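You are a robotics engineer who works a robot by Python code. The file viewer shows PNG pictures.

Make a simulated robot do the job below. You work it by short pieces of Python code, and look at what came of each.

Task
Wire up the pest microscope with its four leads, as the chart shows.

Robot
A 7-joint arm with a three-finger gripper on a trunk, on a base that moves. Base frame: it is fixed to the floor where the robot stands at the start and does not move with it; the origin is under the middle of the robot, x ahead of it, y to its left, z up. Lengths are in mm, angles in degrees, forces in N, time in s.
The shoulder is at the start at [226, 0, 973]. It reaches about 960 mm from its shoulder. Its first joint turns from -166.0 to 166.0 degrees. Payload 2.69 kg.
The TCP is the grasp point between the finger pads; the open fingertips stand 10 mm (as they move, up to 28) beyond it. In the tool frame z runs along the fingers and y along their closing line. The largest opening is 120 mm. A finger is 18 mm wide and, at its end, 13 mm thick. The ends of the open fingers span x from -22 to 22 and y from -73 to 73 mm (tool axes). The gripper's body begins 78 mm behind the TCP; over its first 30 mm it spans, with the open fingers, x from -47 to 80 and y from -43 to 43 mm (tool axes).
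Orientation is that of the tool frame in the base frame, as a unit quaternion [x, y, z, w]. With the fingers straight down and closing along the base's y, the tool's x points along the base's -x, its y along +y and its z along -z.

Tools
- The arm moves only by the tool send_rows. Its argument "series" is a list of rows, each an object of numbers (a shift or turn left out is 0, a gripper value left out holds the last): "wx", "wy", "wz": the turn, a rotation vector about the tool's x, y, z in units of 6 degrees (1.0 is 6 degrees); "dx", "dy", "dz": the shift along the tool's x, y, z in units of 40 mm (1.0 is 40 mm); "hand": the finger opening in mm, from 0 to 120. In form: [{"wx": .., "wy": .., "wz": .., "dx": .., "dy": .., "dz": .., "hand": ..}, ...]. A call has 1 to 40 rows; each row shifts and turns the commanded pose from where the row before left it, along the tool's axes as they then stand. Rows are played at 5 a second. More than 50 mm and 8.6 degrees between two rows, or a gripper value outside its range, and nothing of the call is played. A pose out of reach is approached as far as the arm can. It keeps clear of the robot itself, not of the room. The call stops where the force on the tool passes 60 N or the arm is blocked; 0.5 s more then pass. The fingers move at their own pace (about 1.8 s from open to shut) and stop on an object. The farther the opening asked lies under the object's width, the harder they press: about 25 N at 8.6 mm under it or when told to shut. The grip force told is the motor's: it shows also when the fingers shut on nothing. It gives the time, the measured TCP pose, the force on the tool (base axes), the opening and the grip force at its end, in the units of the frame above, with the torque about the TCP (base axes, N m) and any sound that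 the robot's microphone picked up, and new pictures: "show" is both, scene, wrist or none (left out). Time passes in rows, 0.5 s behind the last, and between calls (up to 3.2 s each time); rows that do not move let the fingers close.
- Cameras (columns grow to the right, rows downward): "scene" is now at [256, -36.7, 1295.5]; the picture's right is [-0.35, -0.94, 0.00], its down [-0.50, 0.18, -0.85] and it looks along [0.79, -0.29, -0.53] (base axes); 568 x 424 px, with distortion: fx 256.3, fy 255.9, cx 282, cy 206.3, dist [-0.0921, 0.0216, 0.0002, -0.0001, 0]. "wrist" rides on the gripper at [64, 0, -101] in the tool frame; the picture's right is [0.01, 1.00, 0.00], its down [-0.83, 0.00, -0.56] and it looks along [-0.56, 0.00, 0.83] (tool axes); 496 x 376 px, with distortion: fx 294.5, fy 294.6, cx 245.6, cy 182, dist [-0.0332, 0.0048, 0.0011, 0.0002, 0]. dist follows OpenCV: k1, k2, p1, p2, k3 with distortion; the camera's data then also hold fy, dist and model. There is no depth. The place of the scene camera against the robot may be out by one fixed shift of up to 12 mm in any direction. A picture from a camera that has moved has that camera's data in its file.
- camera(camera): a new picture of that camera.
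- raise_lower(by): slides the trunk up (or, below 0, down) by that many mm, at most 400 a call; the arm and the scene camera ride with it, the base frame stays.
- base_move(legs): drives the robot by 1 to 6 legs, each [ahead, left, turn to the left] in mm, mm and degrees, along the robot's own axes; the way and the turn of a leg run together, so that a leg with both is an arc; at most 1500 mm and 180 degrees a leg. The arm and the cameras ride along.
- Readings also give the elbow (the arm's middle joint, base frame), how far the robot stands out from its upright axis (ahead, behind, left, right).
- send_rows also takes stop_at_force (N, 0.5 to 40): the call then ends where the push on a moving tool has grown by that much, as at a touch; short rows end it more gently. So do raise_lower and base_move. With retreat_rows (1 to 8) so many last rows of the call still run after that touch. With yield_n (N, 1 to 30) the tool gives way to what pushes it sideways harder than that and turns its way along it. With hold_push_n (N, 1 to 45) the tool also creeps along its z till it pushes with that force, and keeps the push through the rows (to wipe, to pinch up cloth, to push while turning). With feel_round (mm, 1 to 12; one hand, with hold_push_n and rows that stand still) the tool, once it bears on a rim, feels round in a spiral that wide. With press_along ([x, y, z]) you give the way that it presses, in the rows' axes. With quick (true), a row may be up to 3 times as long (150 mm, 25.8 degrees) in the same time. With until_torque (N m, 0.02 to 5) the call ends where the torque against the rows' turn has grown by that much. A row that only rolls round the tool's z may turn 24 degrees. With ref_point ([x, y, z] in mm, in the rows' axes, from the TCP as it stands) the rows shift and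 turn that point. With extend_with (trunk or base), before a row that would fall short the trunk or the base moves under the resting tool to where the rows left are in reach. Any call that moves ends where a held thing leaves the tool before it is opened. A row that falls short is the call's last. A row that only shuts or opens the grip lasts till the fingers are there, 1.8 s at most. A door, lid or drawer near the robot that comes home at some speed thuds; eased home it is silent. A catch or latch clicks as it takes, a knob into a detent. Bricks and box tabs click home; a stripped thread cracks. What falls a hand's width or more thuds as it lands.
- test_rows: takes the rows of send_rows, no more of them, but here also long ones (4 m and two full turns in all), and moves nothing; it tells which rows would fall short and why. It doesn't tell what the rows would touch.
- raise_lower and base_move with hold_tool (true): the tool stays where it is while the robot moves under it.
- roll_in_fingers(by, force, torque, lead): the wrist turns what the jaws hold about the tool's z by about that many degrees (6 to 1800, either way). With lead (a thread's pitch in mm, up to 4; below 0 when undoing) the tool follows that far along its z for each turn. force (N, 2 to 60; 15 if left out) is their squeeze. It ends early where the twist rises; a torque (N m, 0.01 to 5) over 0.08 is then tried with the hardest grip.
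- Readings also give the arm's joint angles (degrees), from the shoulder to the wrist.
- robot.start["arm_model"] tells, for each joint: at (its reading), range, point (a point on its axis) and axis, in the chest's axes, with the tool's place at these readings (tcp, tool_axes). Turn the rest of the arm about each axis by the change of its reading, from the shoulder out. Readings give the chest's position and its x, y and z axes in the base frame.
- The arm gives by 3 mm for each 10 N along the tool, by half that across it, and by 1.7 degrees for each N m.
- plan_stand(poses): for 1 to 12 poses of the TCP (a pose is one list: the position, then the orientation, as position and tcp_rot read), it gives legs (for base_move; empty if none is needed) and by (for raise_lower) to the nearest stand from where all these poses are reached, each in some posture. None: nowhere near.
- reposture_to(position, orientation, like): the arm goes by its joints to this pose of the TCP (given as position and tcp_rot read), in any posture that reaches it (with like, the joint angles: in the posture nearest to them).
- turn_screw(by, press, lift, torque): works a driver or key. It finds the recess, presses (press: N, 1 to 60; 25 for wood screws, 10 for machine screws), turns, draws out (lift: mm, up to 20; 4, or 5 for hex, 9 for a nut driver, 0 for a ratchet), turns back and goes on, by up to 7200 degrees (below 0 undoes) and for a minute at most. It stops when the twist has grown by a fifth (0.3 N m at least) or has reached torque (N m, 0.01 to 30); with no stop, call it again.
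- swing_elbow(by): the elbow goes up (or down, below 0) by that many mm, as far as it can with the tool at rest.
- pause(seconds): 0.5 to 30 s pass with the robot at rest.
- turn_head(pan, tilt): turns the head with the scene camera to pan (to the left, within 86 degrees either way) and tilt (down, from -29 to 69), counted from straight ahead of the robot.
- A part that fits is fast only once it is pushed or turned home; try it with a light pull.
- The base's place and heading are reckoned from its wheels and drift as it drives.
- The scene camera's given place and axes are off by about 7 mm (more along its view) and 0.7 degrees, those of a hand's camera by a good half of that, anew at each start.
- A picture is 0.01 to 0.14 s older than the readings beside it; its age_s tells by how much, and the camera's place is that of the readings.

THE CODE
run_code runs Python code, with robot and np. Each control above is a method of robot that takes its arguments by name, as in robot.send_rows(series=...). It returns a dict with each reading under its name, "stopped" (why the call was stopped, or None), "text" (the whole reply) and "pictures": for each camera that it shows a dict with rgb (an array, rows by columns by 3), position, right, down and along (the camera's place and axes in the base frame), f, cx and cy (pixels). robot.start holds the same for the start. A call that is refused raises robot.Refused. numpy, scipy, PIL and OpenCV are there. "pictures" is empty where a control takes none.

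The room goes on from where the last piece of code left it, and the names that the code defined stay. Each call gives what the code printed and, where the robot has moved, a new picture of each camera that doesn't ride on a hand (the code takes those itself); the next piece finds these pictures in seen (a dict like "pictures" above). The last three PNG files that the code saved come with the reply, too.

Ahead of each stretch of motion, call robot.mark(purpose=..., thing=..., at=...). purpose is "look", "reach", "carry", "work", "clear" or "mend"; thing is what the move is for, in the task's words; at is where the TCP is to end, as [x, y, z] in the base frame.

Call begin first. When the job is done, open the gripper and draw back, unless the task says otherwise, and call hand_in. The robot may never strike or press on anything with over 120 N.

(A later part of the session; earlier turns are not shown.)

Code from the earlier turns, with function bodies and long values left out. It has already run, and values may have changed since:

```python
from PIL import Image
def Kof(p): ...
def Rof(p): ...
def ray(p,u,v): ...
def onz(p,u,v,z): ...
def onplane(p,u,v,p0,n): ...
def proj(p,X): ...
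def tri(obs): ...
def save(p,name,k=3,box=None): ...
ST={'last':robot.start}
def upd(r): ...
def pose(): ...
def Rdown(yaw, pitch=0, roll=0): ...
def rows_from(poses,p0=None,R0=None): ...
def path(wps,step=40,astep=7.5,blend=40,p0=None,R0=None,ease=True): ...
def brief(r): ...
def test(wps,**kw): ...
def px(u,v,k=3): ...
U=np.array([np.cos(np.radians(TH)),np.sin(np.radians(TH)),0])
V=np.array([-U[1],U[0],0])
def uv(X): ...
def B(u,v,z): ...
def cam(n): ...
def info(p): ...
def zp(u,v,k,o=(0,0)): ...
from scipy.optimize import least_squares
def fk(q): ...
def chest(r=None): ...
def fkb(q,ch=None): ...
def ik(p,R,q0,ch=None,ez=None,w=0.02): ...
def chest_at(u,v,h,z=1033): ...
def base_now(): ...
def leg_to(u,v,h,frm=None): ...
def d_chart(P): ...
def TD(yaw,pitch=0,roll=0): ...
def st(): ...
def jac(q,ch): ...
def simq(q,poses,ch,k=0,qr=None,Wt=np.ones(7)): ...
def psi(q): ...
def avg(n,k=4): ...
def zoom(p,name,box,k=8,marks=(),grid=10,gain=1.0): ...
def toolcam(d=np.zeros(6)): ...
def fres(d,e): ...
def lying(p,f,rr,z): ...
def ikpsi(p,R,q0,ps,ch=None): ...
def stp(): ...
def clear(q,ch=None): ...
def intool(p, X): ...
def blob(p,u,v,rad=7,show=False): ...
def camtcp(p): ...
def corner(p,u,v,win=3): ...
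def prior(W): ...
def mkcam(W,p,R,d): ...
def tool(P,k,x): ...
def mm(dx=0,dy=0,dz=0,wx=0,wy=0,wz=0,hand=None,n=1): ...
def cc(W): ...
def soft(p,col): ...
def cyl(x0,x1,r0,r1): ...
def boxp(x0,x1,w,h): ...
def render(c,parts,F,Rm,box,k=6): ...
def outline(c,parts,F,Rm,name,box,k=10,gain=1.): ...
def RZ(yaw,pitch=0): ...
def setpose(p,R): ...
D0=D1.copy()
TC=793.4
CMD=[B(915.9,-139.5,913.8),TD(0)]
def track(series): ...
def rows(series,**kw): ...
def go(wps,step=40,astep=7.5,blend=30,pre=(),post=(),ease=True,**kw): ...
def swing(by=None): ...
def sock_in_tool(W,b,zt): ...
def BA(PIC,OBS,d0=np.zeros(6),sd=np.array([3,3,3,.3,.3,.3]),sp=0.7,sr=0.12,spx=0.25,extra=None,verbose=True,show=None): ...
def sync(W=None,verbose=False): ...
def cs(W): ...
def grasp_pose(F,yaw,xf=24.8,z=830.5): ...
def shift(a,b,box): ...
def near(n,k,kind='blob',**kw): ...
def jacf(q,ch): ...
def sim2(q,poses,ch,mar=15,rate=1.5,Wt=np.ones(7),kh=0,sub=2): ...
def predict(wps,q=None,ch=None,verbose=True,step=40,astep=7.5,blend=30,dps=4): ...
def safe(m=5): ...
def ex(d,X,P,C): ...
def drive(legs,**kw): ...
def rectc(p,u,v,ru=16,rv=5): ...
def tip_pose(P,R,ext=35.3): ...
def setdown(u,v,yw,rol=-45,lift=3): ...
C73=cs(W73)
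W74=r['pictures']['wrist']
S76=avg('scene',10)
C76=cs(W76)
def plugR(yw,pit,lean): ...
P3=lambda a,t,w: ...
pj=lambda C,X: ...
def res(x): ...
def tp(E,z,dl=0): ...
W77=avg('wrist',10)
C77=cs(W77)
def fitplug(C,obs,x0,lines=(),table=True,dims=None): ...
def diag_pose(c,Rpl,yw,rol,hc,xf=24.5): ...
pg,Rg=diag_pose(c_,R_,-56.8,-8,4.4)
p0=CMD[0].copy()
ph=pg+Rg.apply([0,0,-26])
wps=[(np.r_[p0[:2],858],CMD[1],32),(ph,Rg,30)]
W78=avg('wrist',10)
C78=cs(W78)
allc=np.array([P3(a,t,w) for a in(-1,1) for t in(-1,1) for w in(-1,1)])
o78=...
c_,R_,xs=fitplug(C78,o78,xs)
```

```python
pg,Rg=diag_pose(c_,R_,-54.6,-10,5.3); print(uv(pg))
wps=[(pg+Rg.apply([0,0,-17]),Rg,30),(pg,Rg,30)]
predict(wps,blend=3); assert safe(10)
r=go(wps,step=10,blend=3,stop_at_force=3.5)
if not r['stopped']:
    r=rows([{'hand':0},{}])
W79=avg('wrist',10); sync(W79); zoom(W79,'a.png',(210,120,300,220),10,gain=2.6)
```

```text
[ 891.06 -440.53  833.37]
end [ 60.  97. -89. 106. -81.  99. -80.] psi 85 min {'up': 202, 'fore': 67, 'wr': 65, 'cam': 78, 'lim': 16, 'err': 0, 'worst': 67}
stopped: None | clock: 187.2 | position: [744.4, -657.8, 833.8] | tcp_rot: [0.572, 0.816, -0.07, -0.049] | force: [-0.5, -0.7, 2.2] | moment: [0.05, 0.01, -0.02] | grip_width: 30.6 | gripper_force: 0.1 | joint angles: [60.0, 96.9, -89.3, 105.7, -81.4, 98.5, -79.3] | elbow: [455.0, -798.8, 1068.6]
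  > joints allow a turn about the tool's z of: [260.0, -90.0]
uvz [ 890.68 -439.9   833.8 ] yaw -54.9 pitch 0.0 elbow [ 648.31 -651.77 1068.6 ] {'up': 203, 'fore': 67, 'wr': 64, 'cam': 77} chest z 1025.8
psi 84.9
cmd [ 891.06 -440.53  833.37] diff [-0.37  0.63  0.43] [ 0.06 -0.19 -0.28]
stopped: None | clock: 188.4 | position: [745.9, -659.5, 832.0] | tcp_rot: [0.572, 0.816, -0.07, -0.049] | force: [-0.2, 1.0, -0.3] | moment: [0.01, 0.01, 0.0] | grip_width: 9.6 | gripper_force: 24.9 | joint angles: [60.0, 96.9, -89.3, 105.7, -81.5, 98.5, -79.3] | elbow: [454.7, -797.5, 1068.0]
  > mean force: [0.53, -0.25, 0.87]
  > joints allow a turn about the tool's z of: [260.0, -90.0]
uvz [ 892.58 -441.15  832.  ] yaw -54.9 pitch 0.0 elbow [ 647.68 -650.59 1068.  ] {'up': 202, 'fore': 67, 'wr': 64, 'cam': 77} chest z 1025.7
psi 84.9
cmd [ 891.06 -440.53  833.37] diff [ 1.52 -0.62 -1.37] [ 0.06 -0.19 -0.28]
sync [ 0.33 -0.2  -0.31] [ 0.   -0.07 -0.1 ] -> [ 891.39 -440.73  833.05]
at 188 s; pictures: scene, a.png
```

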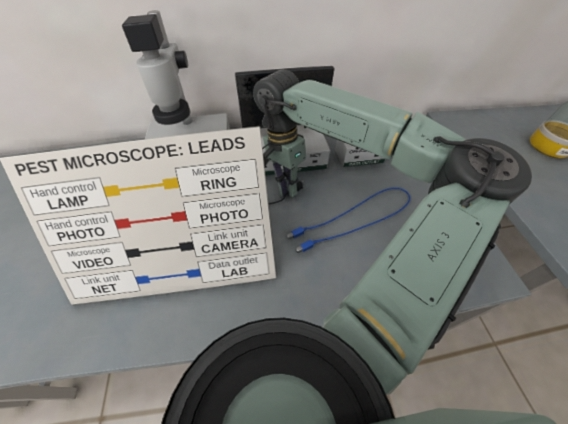

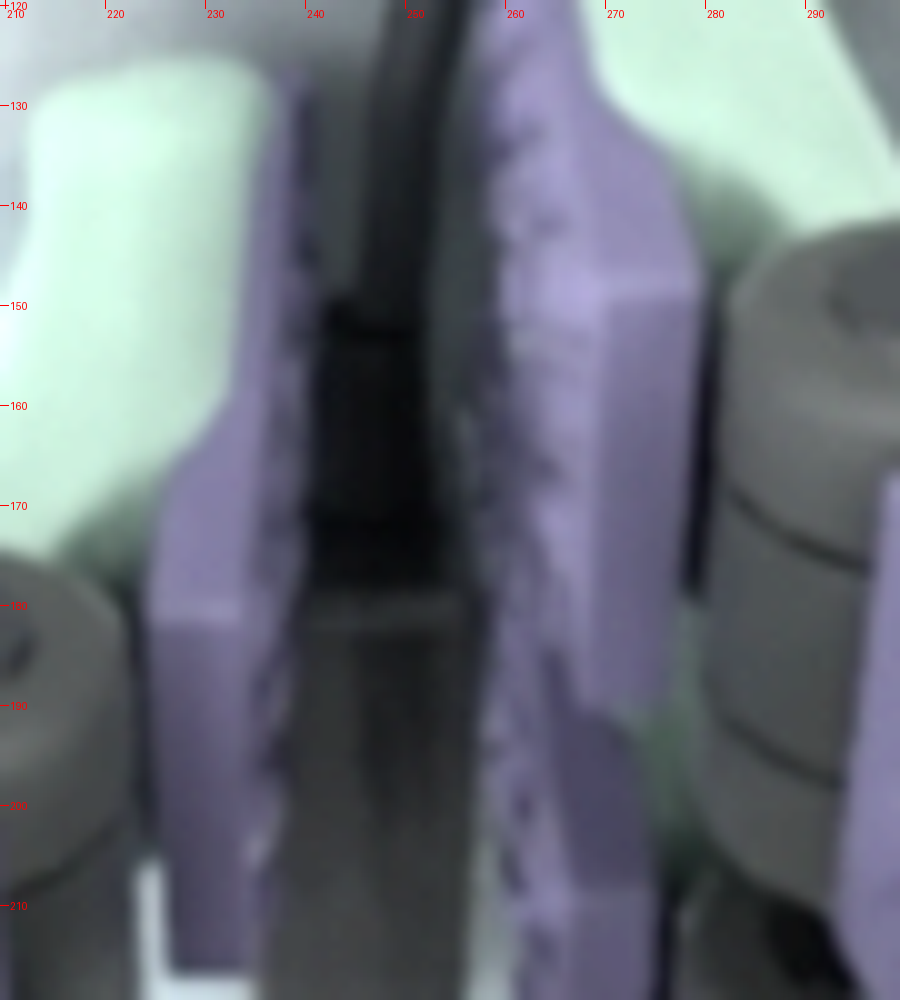

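```python
save(W79,'b.png',2)
R1=TD(-54.6,0,0)
tipc=CMD[0]+CMD[1].apply([0,0,35.2])
p1=tipc+R1.apply([-10.5,0,0]); p1[2]=843.0
robot.mark(purpose='mend',thing='black lead, free plug (grip anew)',at=[float(x) for x in p1])
r=go([(p1,R1,26)],step=6,pre=[{'hand':26}])
W80=avg('wrist',10); sync(W80); zoom(W80,'a.png',(200,80,310,200),9,gain=2.6)
```

```text
stopped: None | clock: 190.2 | position: [742.3, -670.4, 843.7] | tcp_rot: [0.572, 0.82, -0.001, 0.001] | force: [0.9, 0.2, -0.1] | moment: [0.01, -0.01, -0.02] | grip_width: 26.1 | gripper_force: 0.1 | joint angles: [67.4, 95.1, -85.4, 111.0, -83.8, 92.6, -81.4] | elbow: [411.1, -808.4, 1058.0]
  > joints allow a turn about the tool's z of: [260.0, -90.0]
uvz [ 891.96 -452.61  843.7 ] yaw -54.6 pitch 0.2 elbow [ 608.46 -672.53 1058.  ] {'up': 220, 'fore': 68, 'wr': 51, 'cam': 57} chest z 1025.7
psi 88.4
cmd [ 892.52 -452.81  843.  ] diff [-0.57  0.2   0.7 ] [-0.16 -0.03 -0.01]
sync [-0.07 -0.01  0.32] [-0.04 -0.01 -0.01] -> [ 892.45 -452.82  843.32]
at 190 s; pictures: scene, b.png, a.png
```

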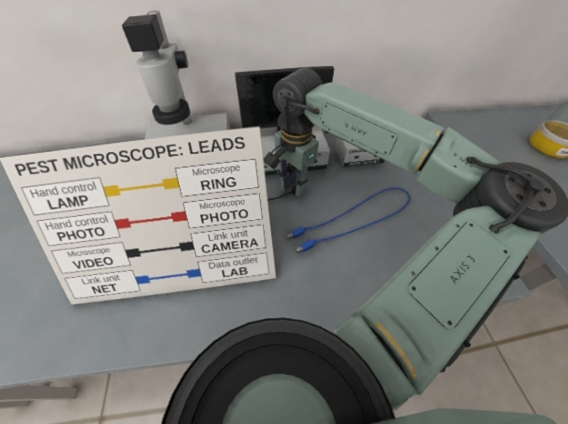

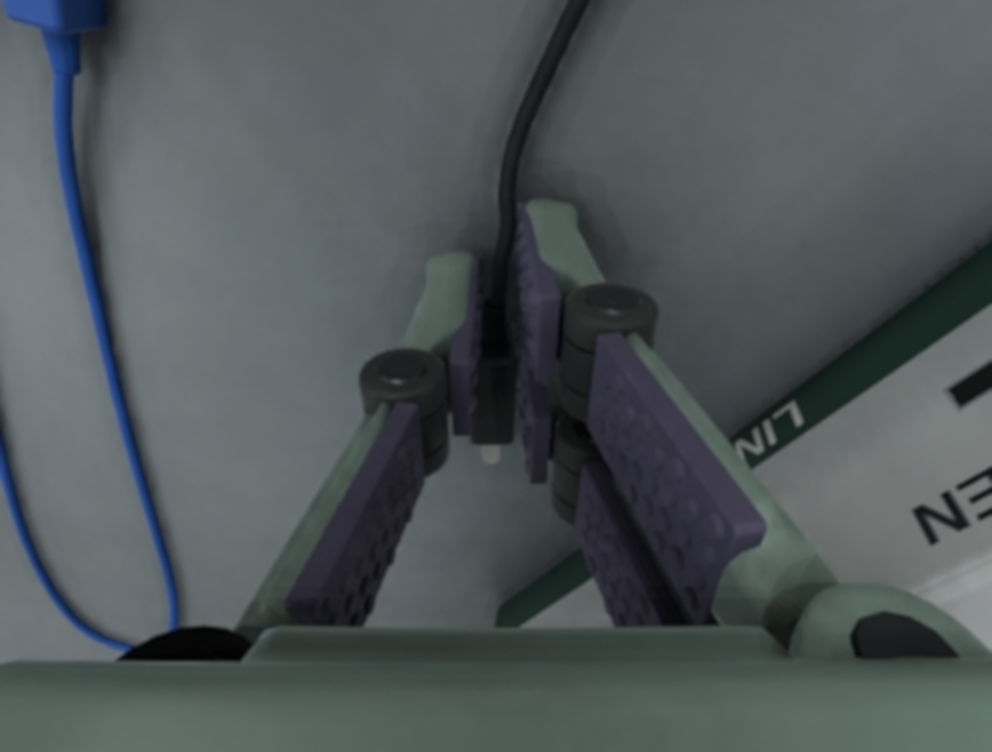

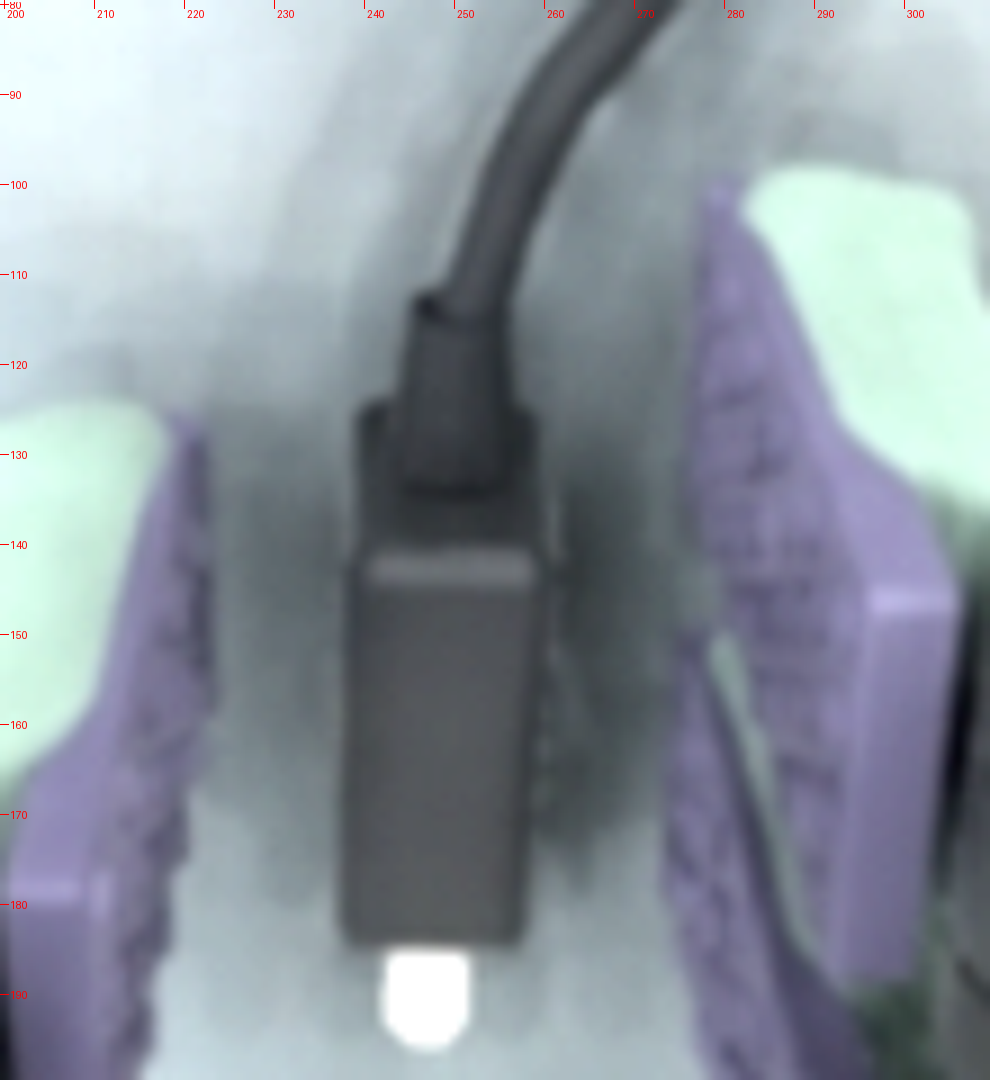

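```python
C80=cs(W80)
o80=[(P3(-1,-1,1),(238.3,142)),(P3(-1,1,1),(259.8,142.3)),(P3(-1,1,-1),(259,124.8)),(P3(-1,-1,-1),(239.3,124.3)),(P3(1,-1,1),(237,184.8)),(P3(1,1,1),(258,185))]
c_,R_,xs=fitplug(C80,o80,[897,-460,804,-55,0,0])
print(CMD[1].inv().apply(c_-CMD[0]))
def arm_table(q,ch=None):
    pts=fkb(q,ch)[2]; s=np.linspace(0,1,30)[:,None]; out=[]
    for a,b,rad in [(2,3,60),(3,4,55),(4,5,48),(5,6,55)]:
        X=np.array([uv(x) for x in pts[a]+(pts[b]-pts[a])*s])
        d=np.hypot(np.maximum(540-X[:,0],0),np.maximum(X[:,2]-801,0))-rad; out.append(round(d.min()))
    return out
q0=np.array(ST['last']['joint angles']);p0,R0,_=fkb(q0)
for dps in (0,-15,-25):
    qs,e=ikpsi(p0,R0,q0,psi(q0)+dps); print('start',qs.round())
    for rol in (55,65,70):
        p,R=setdown(893,-465,-48,rol=rol,lift=0)
        q=predict([(p0+[0,0,10],R0,0),(p+[0,0,10],R,0),(p,R,0)],q=qs,blend=5); print('   roll',rol,arm_table(q),uv(fkb(q)[2][3]).round())
```

```text
[ 897.4 -460.3  804.1  -55.9   -1.9    0.7] [ 0.3 -0.1 -0.4  0.2 -0.6  0.   0.5  0.   1.2 -0.3 -1.  -0.   0.2]
[-8.97 -0.3  39.2 ]
start [ 67.  95. -85. 111. -84.  93. -81.]
end [ 104.   61.  -85.  126.  -88.   61. -118.] psi 119 min {'up': 223, 'fore': 70, 'wr': 50, 'cam': 44, 'lim': 21, 'err': 0, 'worst': 70}
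   roll 55 [93, 28, 35, 71] [ 396. -673.  851.]
end [ 110.   53.  -87.  125.  -84.   58. -128.] psi 125 min {'up': 223, 'fore': 70, 'wr': 50, 'cam': 44, 'lim': 20, 'err': 0, 'worst': 70}
   roll 65 [103, 5, 3, 43] [ 375. -641.  809.]
end [ 112.   49.  -88.  124.  -81.   57. -133.] psi 128 min {'up': 223, 'fore': 70, 'wr': 50, 'cam': 44, 'lim': 20, 'err': 0, 'worst': 70}
   roll 70 [105, 3, -14, 28] [ 368. -622.  789.]
start [ 67. 107. -94. 111. -75.  80. -84.]
end [ 105.   74.  -92.  126.  -80.   48. -120.] psi 104 min {'up': 236, 'fore': 70, 'wr': 50, 'cam': 44, 'lim': 16, 'err': 0, 'worst': 70}
   roll 55 [138, 80, 87, 71] [ 385. -702.  924.]
end [ 110.   65.  -93.  125.  -76.   46. -131.] psi 111 min {'up': 236, 'fore': 70, 'wr': 50, 'cam': 44, 'lim': 16, 'err': 0, 'worst': 70}
   roll 65 [131, 43, 42, 43] [ 362. -677.  871.]
end [ 112.   60.  -94.  124.  -73.   46. -137.] psi 115 min {'up': 236, 'fore': 70, 'wr': 50, 'cam': 44, 'lim': 16, 'err': 0, 'worst': 70}
   roll 70 [129, 30, 19, 28] [ 354. -660.  845.]
start [  66.  116. -100.  111.  -69.   73.  -86.]
end [ 104.   77.  -93.  126.  -78.   44. -120.] psi 100 min {'up': 240, 'fore': 70, 'wr': 50, 'cam': 44, 'lim': 11, 'err': 0, 'worst': 70}
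   roll 55 [151, 94, 99, 71] [ 385. -707.  944.]
end [ 109.   68.  -95.  125.  -73.   43. -132.] psi 108 min {'up': 240, 'fore': 70, 'wr': 50, 'cam': 44, 'lim': 11, 'err': 0, 'worst': 70}
   roll 65 [139, 53, 51, 43] [ 361. -684.  887.]
end [ 112.   63.  -96.  124.  -71.   43. -138.] psi 112 min {'up': 240, 'fore': 70, 'wr': 50, 'cam': 44, 'lim': 11, 'err': 0, 'worst': 70}
   roll 70 [135, 37, 26, 28] [ 353. -668.  858.]
at 190 s; pictures: none, as the robot has not moved
```

```python
qs,e=ikpsi(p0,R0,q0,psi(q0)-19); by=round(fkb(qs)[2][3][2]-fkb(q0)[2][3][2]); print(by)
swing(by=float(by))
r=rows(mm(dx=-7.5,wz=1.0,hand=15,n=2)+[{'hand':0}])
print(ST['last']['grip_width'])
p,R=setdown(893,-465,-50,rol=65,lift=5)
wps=[(CMD[0]+[0,0,10],CMD[1],0),(p+[0,0,10],R,0),(p,R,0)]
q=predict(wps,blend=5); print(arm_table(q)); assert safe(10) and min(arm_table(q))>30
robot.mark(purpose='mend',thing='black lead, free plug (lay it flat)',at=[float(x) for x in p-[0,0,5]])
r=go(wps,blend=5,post=[{},{}],show='wrist'); W81=r['pictures']['wrist']; save(W81,'a.png',2); print(arm_table(np.array(ST['last']['joint angles'])))
```

```text
89
swing 89.0 None
uvz [ 892.18 -452.66  843.7 ] yaw -54.7 pitch 0.4 elbow [ 600.89 -659.56 1147.5 ] {'up': 235, 'fore': 69, 'wr': 51, 'cam': 59} chest z 1028.0
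psi 70.2
stopped: None | clock: 192.6 | position: [744.8, -676.8, 843.6] | tcp_rot: [0.579, 0.815, -0.002, 0.0] | force: [-0.7, 1.0, -0.9] | moment: [0.02, -0.01, -0.02] | grip_width: 12.1 | gripper_force: 24.6 | joint angles: [67.2, 109.6, -96.2, 109.8, -73.4, 78.1, -84.6] | elbow: [412.2, -792.9, 1143.3]
  > joints allow a turn about the tool's z of: [260.0, -90.0]
uvz [ 896.05 -458.13  843.6 ] yaw -55.6 pitch 0.1 elbow [ 605.46 -657.28 1143.3 ] {'up': 235, 'fore': 76, 'wr': 59, 'cam': 63} chest z 1027.9
psi 70.4
cmd [ 896.77 -458.95  843.33] diff [-0.72  0.82  0.27] [-0.14  0.14  0.01]
12.1
end [ 110.   68.  -95.  126.  -77.   42. -128.] psi 108 min {'up': 237, 'fore': 77, 'wr': 57, 'cam': 50, 'lim': 15, 'err': 0, 'worst': 77}
[142, 57, 54, 48]
stopped: None | clock: 195.3 | position: [719.7, -692.7, 834.3] | tcp_rot: [0.454, 0.711, 0.452, 0.289] | force: [-0.6, 0.7, -0.5] | moment: [-0.01, 0.03, 0.01] | grip_width: 12.1 | gripper_force: 25.1 | joint angles: [110.2, 65.6, -94.1, 126.3, -78.2, 43.6, -127.4] | elbow: [168.2, -748.9, 876.7]
  > mean force: [-0.38, 0.05, -0.57]
  > joints allow a turn about the tool's z of: [340.0, -40.0]
uvz [ 875.99 -480.05  834.3 ] yaw -50.0 pitch 0.0 elbow [ 358.45 -678.72  876.7 ] {'up': 254, 'fore': 193, 'wr': 120, 'cam': 85} chest z 1029.2
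psi 110.5
cmd [ 873.56 -481.31  834.07] diff [2.43 1.26 0.23] [-0.07  0.07  0.04]
[136, 50, 48, 49]
at 195 s; pictures: scene, a.png
```

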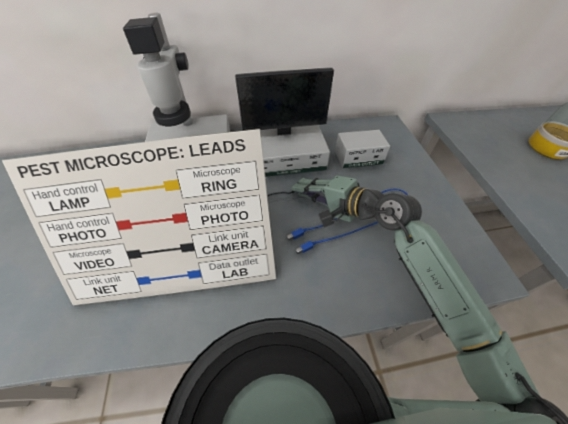

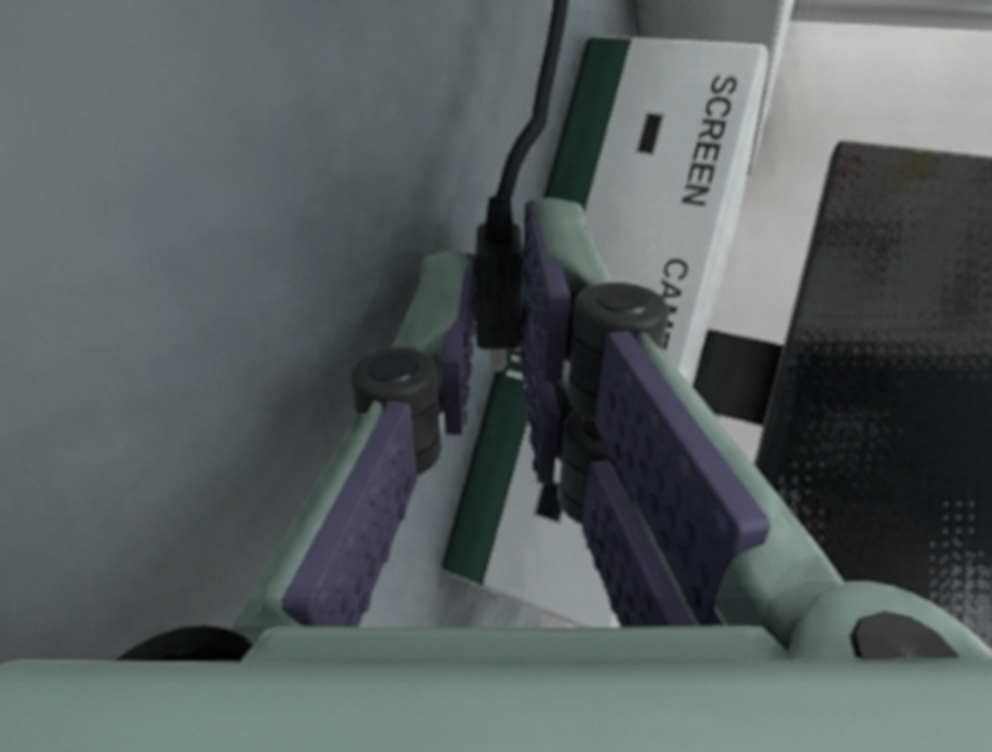

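```python
sync(W81); C81=cs(W81)
d=CMD[1].inv().apply([0,0,-10])
r=rows(mm(*d,n=8),stop_at_force=2)
p0,R0=CMD[0].copy(),CMD[1]
dirv=lambda a:B(np.cos(np.radians(a)),np.sin(np.radians(a)),0)-B(0,0,0)
away=dirv(220); p1=p0+R0.apply([0,2.5,0])
Fexp=B(893,-465,800)+dirv(40)*3+dirv(-50)*14.5
ph,Rh=grasp_pose(Fexp,-52,24.5,862)
wps=[(p1+away*12+[0,0,0.8],R0,16.5),(p1+away*22+[0,0,3],R0,16.5),(p1+away*22+[0,0,26],TD(-50,0,52),24),(ph,Rh,32)]
q=predict(wps,blend=6,step=14); assert safe(10)
robot.mark(purpose='clear',thing='black lead, free plug',at=[float(x) for x in ph])
r=go(wps,step=14,blend=6,pre=mm(dy=2.5,hand=16.5)+[{}]); W82=avg('wrist',10); sync(W82); save(W82,'a.png',2); zoom(W82,'b.png',(205,80,315,190),9,gain=2.6)
```

```text
sync [0.51 0.3  0.01] [-0.02 -0.01  0.03] -> [ 874.07 -481.01  834.08]
stopped: stopped in row 8: the force on the tool changed by as much as was asked; the commanded pose now lies on the row's line, as far along as the tool got | clock: 197.6 | position: [716.5, -694.1, 826.9] | tcp_rot: [0.454, 0.711, 0.452, 0.289] | force: [0.2, 0.0, 1.6] | moment: [-0.01, 0.0, -0.01] | grip_width: 12.1 | gripper_force: 24.8 | joint angles: [110.7, 64.9, -95.1, 125.8, -78.4, 43.6, -128.7] | elbow: [165.5, -742.1, 873.8]
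  > joints allow a turn about the tool's z of: [350.0, -40.0]
uvz [ 873.26 -482.24  826.9 ] yaw -50.0 pitch 0.0 elbow [ 354.06 -672.86  873.8 ] {'up': 254, 'fore': 194, 'wr': 123, 'cam': 88} chest z 1029.2
psi 110.7
CMD reset
cmd [ 873.26 -482.24  826.9 ] diff [0. 0. 0.] [0. 0. 0.]
end [ 68. 109. -93. 111. -73.  81. -87.] psi 73 min {'up': 237, 'fore': 74, 'wr': 51, 'cam': 42, 'lim': 15, 'err': 0, 'worst': 74}
stopped: None | clock: 200.9 | position: [739.3, -672.7, 861.7] | tcp_rot: [0.554, 0.832, -0.001, 0.0] | force: [0.2, -0.5, -0.7] | moment: [0.0, -0.02, 0.02] | grip_width: 31.9 | gripper_force: 0.0 | joint angles: [68.2, 108.9, -92.8, 110.9, -73.3, 80.9, -87.0] | elbow: [403.7, -797.7, 1143.2]
  > joints allow a turn about the tool's z of: [260.0, -80.0]
uvz [ 889.66 -455.62  861.7 ] yaw -52.1 pitch 0.1 elbow [ 598.51 -664.14 1143.2 ] {'up': 237, 'fore': 74, 'wr': 51, 'cam': 46} chest z 1029.2
psi 72.8
cmd [ 889.77 -454.69  862.  ] diff [-0.11 -0.93 -0.3 ] [-0.1   0.06 -0.14]
sync [ 0.07 -0.16 -0.23] [-0.03  0.   -0.03] -> [ 889.84 -454.85  861.77]
at 201 s; pictures: scene, a.png, b.png
```

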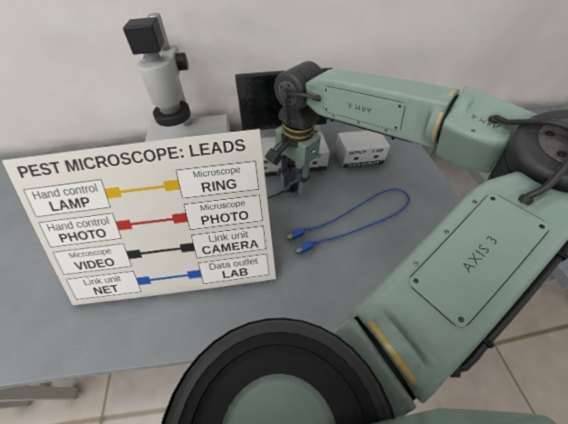

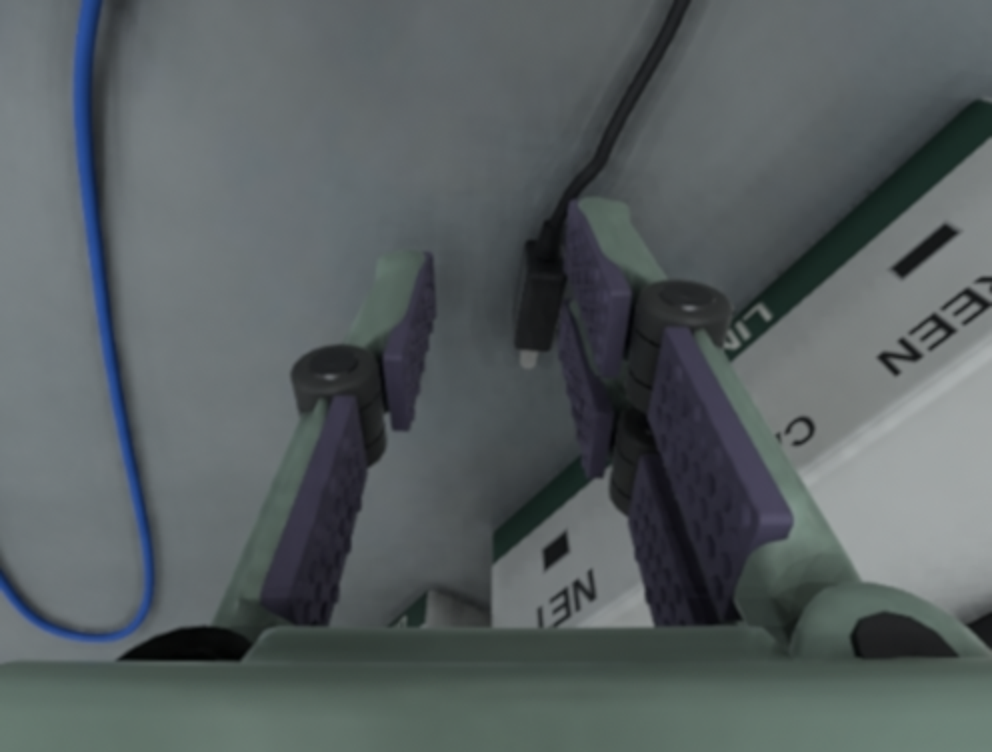

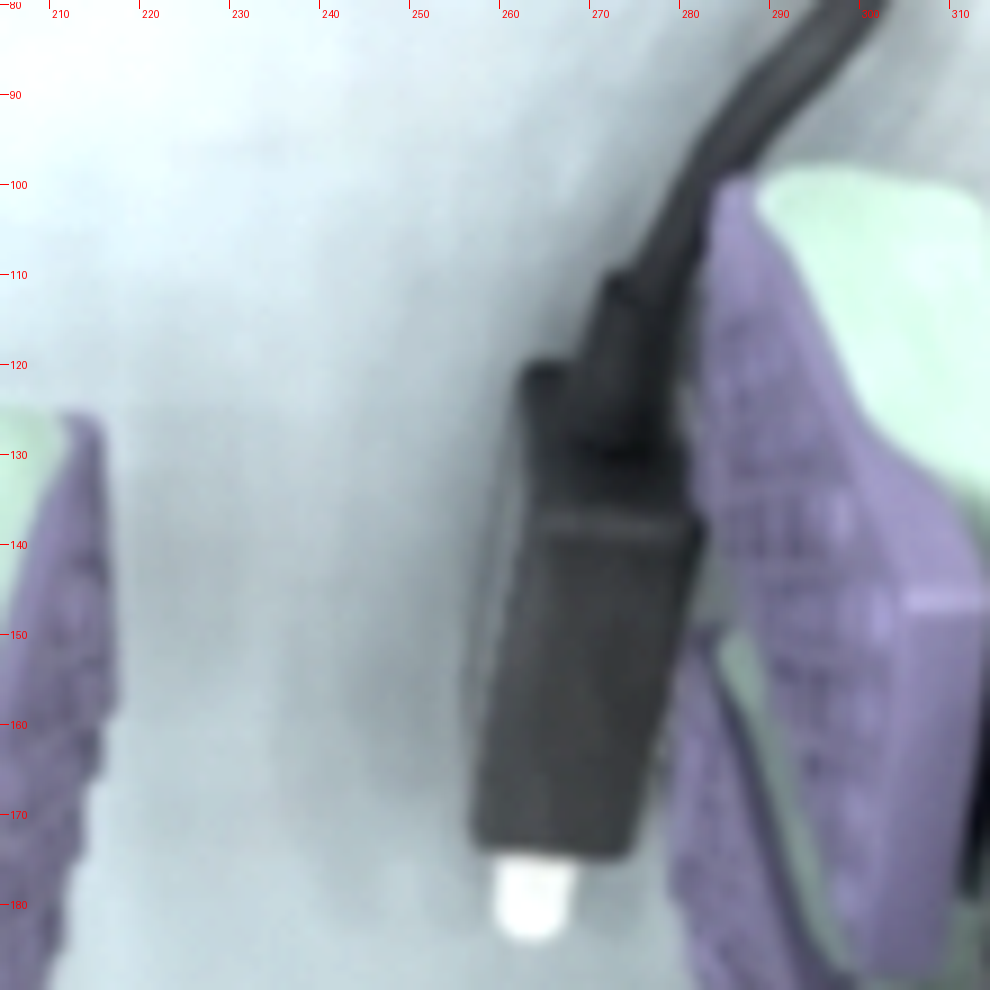

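```python
import linecache
ks=[k for k in linecache.cache if k.startswith('code')]
ks=sorted(ks,key=lambda k:int(''.join(c for c in k if c.isdigit()) or 0))
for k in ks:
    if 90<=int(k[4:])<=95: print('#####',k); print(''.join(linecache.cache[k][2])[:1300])
for n in ['W50','W51','W52']:
    print(n, n in globals())
ims=[Image.fromarray(np.clip(globals()[n]['rgb']*1.6,0,255).astype(np.uint8)).crop((170,70,340,230)).resize((510,480),Image.BICUBIC) for n in ['W49','W50','W51','W52','W53','W54'] if n in globals()]
o=Image.new('RGB',(1530,960))
for i,im in enumerate(ims): o.paste(im,((i%3)*510,(i//3)*480))
o.save('a.png')
```

```text
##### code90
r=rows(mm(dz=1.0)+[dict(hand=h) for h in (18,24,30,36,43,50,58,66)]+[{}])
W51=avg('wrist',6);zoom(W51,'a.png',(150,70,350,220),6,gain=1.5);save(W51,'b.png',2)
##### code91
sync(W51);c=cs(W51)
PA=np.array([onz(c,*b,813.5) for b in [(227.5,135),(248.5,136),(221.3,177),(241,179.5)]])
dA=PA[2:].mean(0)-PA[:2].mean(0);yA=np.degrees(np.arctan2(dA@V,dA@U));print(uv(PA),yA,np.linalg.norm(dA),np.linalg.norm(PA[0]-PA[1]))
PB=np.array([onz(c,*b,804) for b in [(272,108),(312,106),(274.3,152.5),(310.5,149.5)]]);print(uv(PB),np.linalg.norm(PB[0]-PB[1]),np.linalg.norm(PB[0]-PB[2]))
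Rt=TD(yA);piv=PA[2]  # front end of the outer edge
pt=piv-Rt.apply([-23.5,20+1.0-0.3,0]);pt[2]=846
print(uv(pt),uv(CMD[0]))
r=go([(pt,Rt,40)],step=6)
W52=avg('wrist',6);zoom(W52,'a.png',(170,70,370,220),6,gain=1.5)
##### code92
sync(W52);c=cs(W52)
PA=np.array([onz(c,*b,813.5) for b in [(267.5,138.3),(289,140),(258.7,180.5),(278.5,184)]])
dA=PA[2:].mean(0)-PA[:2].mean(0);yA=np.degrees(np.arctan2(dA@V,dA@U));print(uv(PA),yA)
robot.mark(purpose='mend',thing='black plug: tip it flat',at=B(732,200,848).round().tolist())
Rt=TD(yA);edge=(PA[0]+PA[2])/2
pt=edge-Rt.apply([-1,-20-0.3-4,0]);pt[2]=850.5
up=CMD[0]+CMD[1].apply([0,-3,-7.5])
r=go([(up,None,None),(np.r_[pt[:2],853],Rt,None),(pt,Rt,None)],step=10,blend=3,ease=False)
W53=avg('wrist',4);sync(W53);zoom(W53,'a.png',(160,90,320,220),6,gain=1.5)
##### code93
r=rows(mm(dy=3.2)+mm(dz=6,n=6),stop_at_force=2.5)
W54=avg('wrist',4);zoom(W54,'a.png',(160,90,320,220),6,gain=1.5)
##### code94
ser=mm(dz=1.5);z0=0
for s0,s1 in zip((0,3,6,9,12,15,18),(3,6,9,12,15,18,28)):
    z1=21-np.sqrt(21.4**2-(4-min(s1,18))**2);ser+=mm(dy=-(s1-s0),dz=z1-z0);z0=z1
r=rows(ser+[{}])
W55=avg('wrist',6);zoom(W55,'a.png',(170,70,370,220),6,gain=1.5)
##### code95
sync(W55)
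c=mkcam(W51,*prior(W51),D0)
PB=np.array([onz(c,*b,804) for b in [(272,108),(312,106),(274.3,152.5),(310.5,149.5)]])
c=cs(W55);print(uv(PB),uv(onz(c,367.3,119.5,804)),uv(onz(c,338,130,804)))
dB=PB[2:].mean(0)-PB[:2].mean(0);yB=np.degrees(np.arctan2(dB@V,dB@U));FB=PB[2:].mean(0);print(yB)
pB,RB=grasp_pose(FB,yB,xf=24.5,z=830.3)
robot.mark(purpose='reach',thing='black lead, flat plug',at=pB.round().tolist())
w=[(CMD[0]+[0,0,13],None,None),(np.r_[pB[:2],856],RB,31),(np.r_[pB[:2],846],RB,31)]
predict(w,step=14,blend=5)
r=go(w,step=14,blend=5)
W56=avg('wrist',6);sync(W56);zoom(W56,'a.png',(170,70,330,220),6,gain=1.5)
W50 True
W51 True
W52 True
at 201 s; pictures: a.png
```

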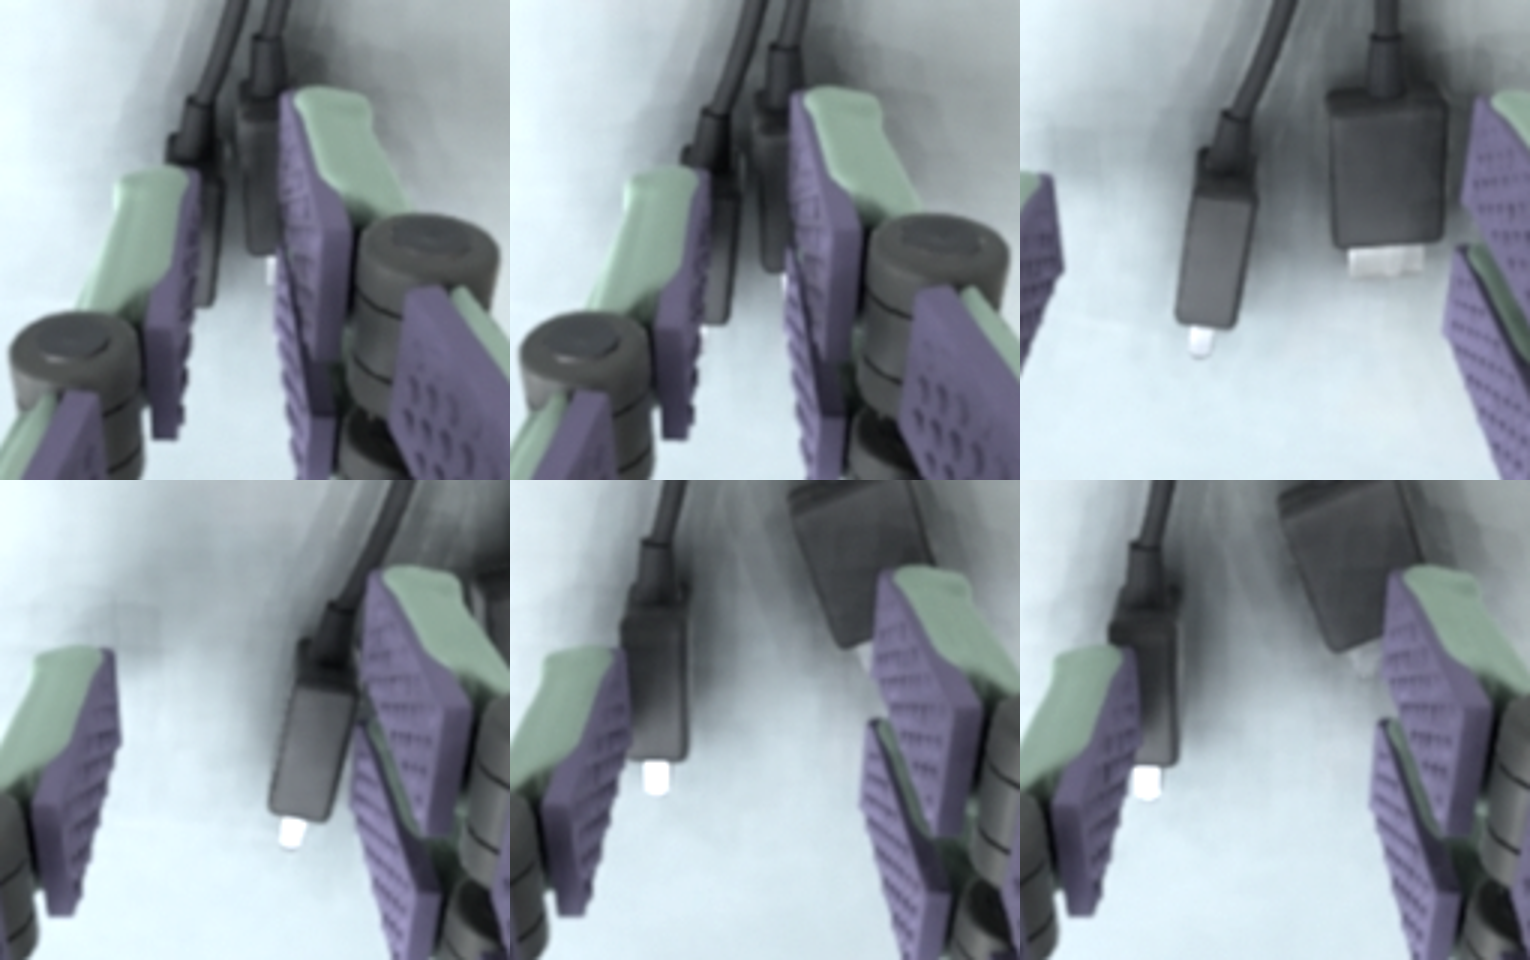

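```python
C82=cs(W82)
o82=[(P3(-1,-1,1),(263.3,136.8)),(P3(-1,1,1),(282.7,137.8)),(P3(-1,-1,-1),(262.3,119.3)),(P3(1,-1,1),(256.7,174.3)),(P3(1,1,1),(275,175.3))]
c_,R_,xs=fitplug(C82,o82,[903,-460,804,-58,0,0])
print('CAMERA',[uv(x) if np.size(x)==3 else np.round(x,1) for x in tri([(C73,353,51.5),(C77,452.3,236.6)])])
yw=xs[3]; Rt=TD(yw); edge=c_+R_.apply([0,5.25,10.35])
pt=edge-Rt.apply([0,6.5-0.3+3.3,0]); pt[2]=852.5; print(uv(pt))
wps=[(pt,Rt,13)]; predict(wps); assert safe(10)
robot.mark(purpose='mend',thing='black lead, free plug (tip it flat)',at=[float(x) for x in pt-[0,0,4]])
r=go(wps,step=6)
W83=avg('wrist',6); sync(W83); zoom(W83,'a.png',(205,90,315,200),9,gain=2.4)
```

```text
[ 907.6 -458.5  804.7  -58.    -4.9   -0.5] [ 0.5 -0.3 -0.6  0.5 -0.2  0.2  0.9 -0.4 -0.7 -0.   0.1]
CAMERA [array([ 968.02, -452.1 ,  828.68]), array([0.4, 0.4])]
[ 904.58 -461.43  852.5 ]
end [ 67. 108. -95. 108. -74.  80. -83.] psi 72 min {'up': 233, 'fore': 86, 'wr': 68, 'cam': 69, 'lim': 16, 'err': 0, 'worst': 86}
stopped: None | clock: 202.2 | position: [752.4, -680.7, 852.0] | tcp_rot: [0.596, 0.803, -0.001, -0.001] | force: [-0.7, 0.1, 0.1] | moment: [-0.01, 0.01, 0.02] | grip_width: 13.2 | gripper_force: 0.0 | joint angles: [66.6, 108.3, -94.8, 107.9, -73.9, 80.3, -82.8] | elbow: [409.8, -795.7, 1142.9]
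  > joints allow a turn about the tool's z of: [260.0, -90.0]
uvz [ 904.4  -459.91  852.  ] yaw -58.0 pitch -0.0 elbow [ 603.87 -660.61 1142.9 ] {'up': 233, 'fore': 85, 'wr': 67, 'cam': 69} chest z 1029.2
psi 72.4
cmd [ 904.58 -461.43  852.5 ] diff [-0.17  1.52 -0.5 ] [-0.02  0.16  0.02]
sync [-0.04  0.37 -0.27] [-0.02  0.06  0.02] -> [ 904.54 -461.06  852.23]
at 202 s; pictures: scene, a.png
```

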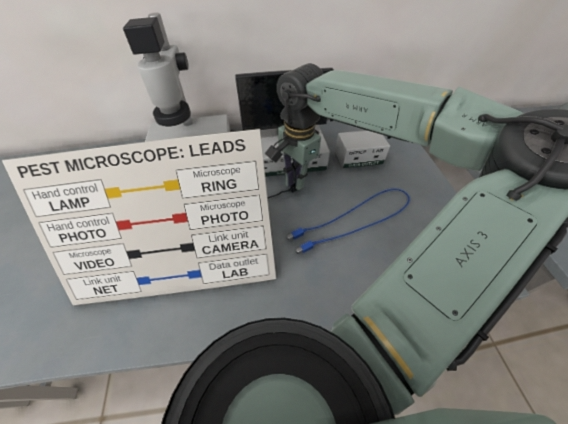

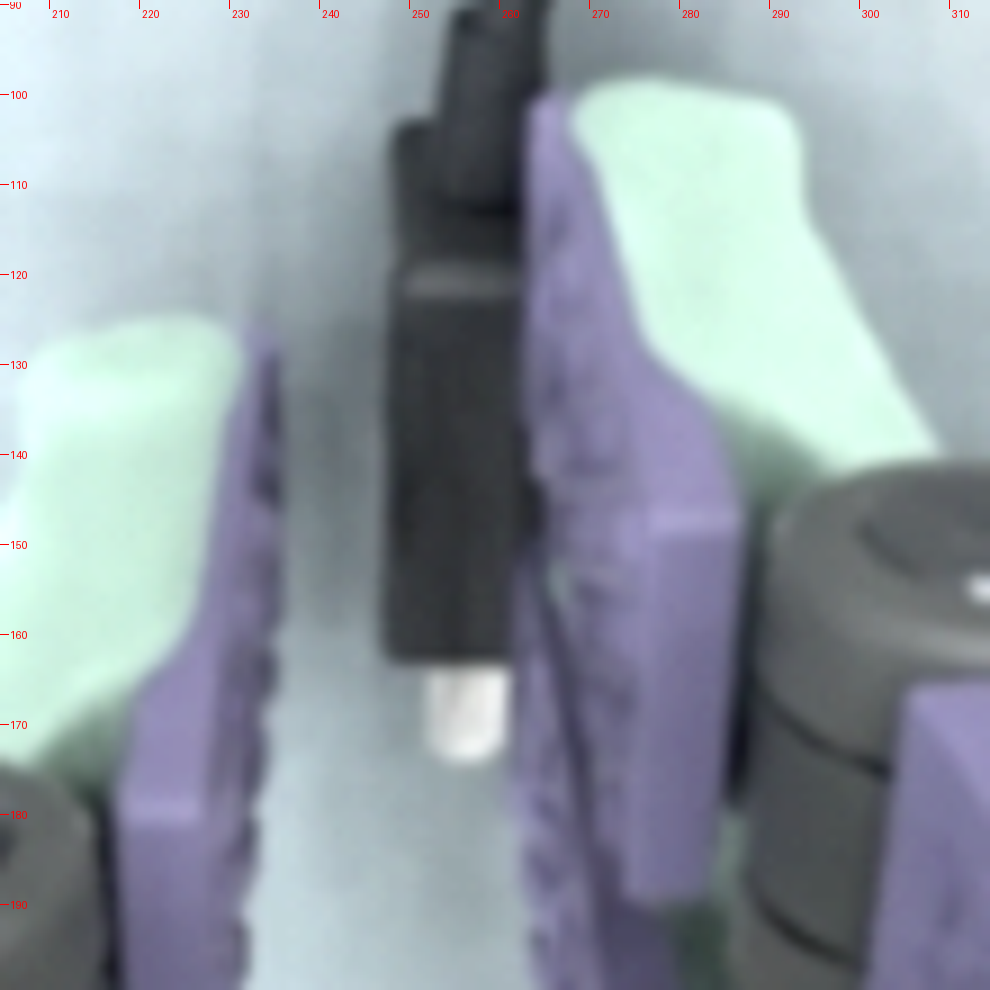

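```python
r=rows(mm(dy=-1.2,dz=1)+mm(dz=6,n=6),stop_at_force=2.5)
if r['stopped']:
    ser=mm(dz=1.2)+[dict(hand=18),dict(hand=24)]+mm(dz=0.4,hand=30)+mm(dz=0.9,hand=36)+mm(dz=1.3,hand=42)+mm(dz=1.0,hand=48)+mm(dy=3)+mm(dy=4,dz=-4)+mm(dx=7,dy=5,dz=-9,hand=40)+mm(dx=4,dy=3,dz=-4,hand=32)
    r=rows(ser)
W84=avg('wrist',8); sync(W84); zoom(W84,'a.png',(195,90,315,210),8,gain=2.4); save(W84,'b.png',2)
```

```text
stopped: stopped in row 7: the force on the tool changed by as much as was asked; the commanded pose now lies on the row's line, as far along as the tool got | clock: 204.0 | position: [752.3, -680.6, 847.9] | tcp_rot: [0.596, 0.803, -0.001, 0.0] | force: [0.5, 0.6, 1.0] | moment: [0.0, 0.03, 0.02] | grip_width: 13.2 | gripper_force: 0.1 | joint angles: [66.5, 108.0, -95.1, 108.1, -74.2, 80.0, -82.7] | elbow: [413.9, -792.8, 1139.1]
  > joints allow a turn about the tool's z of: [260.0, -90.0]
uvz [ 904.28 -459.84  847.9 ] yaw -58.0 pitch 0.1 elbow [ 607.07 -656.74 1139.1 ] {'up': 232, 'fore': 83, 'wr': 66, 'cam': 70} chest z 1029.2
psi 72.4
CMD reset
cmd [ 904.28 -459.84  847.9 ] diff [0. 0. 0.] [0. 0. 0.]
stopped: None | clock: 207.1 | position: [763.2, -666.1, 860.6] | tcp_rot: [0.595, 0.804, 0.002, 0.0] | force: [-0.5, -0.3, 1.3] | moment: [0.01, 0.0, -0.01] | grip_width: 31.5 | gripper_force: 0.0 | joint angles: [64.4, 108.7, -94.0, 107.1, -73.1, 80.8, -81.4] | elbow: [426.3, -788.7, 1144.2]
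  > joints allow a turn about the tool's z of: [260.0, -90.0]
uvz [ 911.   -442.99  860.6 ] yaw -57.8 pitch -0.1 elbow [ 617.97 -649.54 1144.2 ] {'up': 229, 'fore': 80, 'wr': 63, 'cam': 70} chest z 1029.2
psi 72.5
cmd [ 911.18 -442.54  860.06] diff [-0.17 -0.45  0.54] [ 0.28 -0.2   0.16]
sync [ 0.01 -0.13  0.31] [ 0.08 -0.08  0.05] -> [ 911.19 -442.67  860.37]
at 207 s; pictures: scene, a.png, b.png
```

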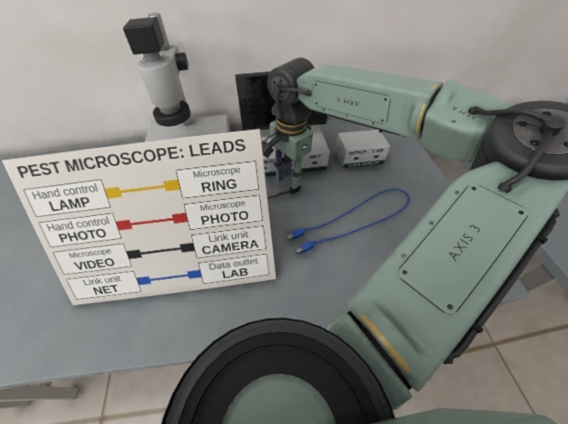

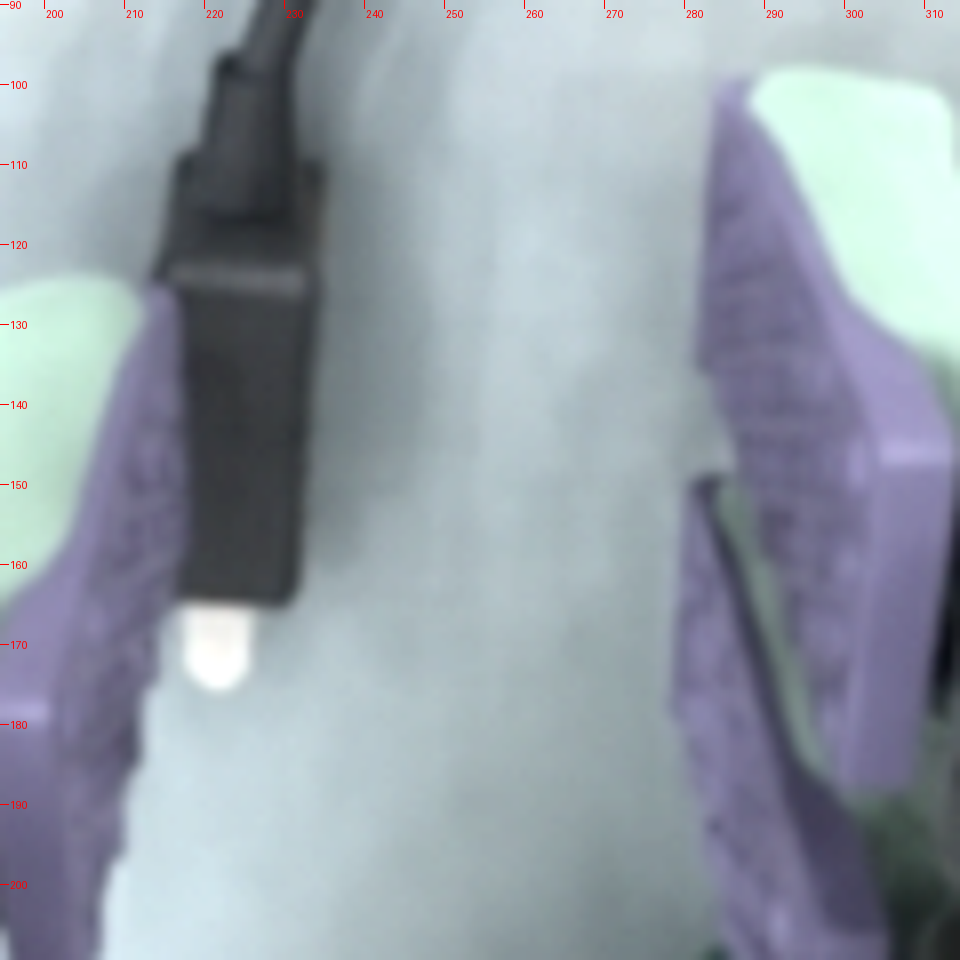

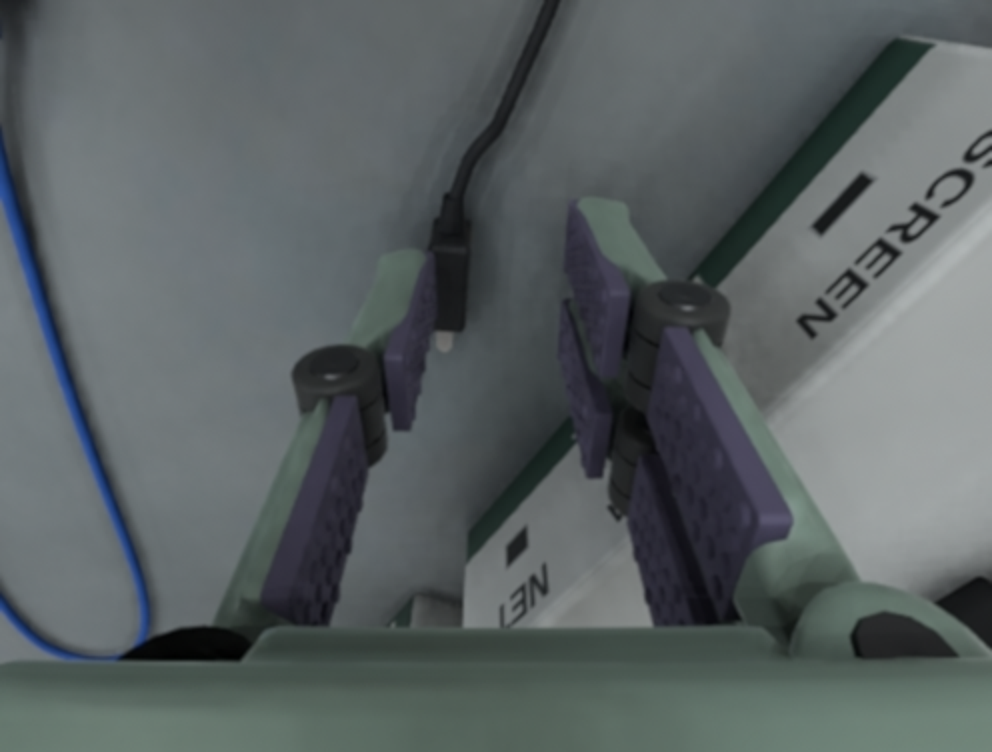

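```python
C84=cs(W84); C83=mkcam(W83,B(904.54,-461.06,852.23),TD(-58),D0)
o84=[(P3(-1,-1,1),(213,123.3)),(P3(-1,1,1),(234,124.5)),(P3(-1,-1,-1),(217,108.3)),(P3(-1,1,-1),(235.3,109.3)),(P3(1,1,1),(231,165.5))]
c_,R_,xs=fitplug(C84,o84,[903,-460,804,-58,0,0])
def ortho(C,z,u0=840,u1=970,v0=-500,v1=-330,k=5,gain=2.0):
    vv,uu=np.meshgrid(np.arange(v1,v0,-1/k),np.arange(u1,u0,-1/k))
    X=B(0,0,z)+uu.reshape(-1,1)*U+vv.reshape(-1,1)*V
    P=np.array(proj(C,X)).reshape(-1,2) if np.array(proj(C,X)).shape[-1]==2 else None
    import cv2
    im=cv2.remap(np.clip(C['rgb']*gain,0,255).astype(np.uint8),P[:,0].reshape(uu.shape).astype(np.float32),P[:,1].reshape(uu.shape).astype(np.float32),cv2.INTER_CUBIC)
    return Image.fromarray(im)
o=Image.new('RGB',(1700,1300))
for i,C in enumerate([C76,C80,C82,C84]): o.paste(ortho(C,800),((i%2)*850,(i//2)*650))
o.save('a.png')
print([uv(x) if np.size(x)==3 else np.round(x,1) for x in tri([(C76,326,104),(S76,280.5,192)])])
print([uv(x) if np.size(x)==3 else np.round(x,1) for x in tri([(C76,280,102),(S76,289.5,195)])])
S84=avg('scene',10); zoom(S84,'b.png',(262,170,312,210),20,gain=1.8,grid=5)
```

```text
[ 902.5 -455.5  804.3  -61.9   -3.     0.8] [ 0.9  0.1 -1.   0.2  0.5 -0.1 -0.5  0.2  0.  -0.5  0.2]
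[array([ 871.97, -422.92,  837.74]), array([3.1, 3.1])]
[array([ 863.84, -442.65,  831.1 ]), array([4.6, 4.6])]
at 207 s; pictures: a.png, b.png
```

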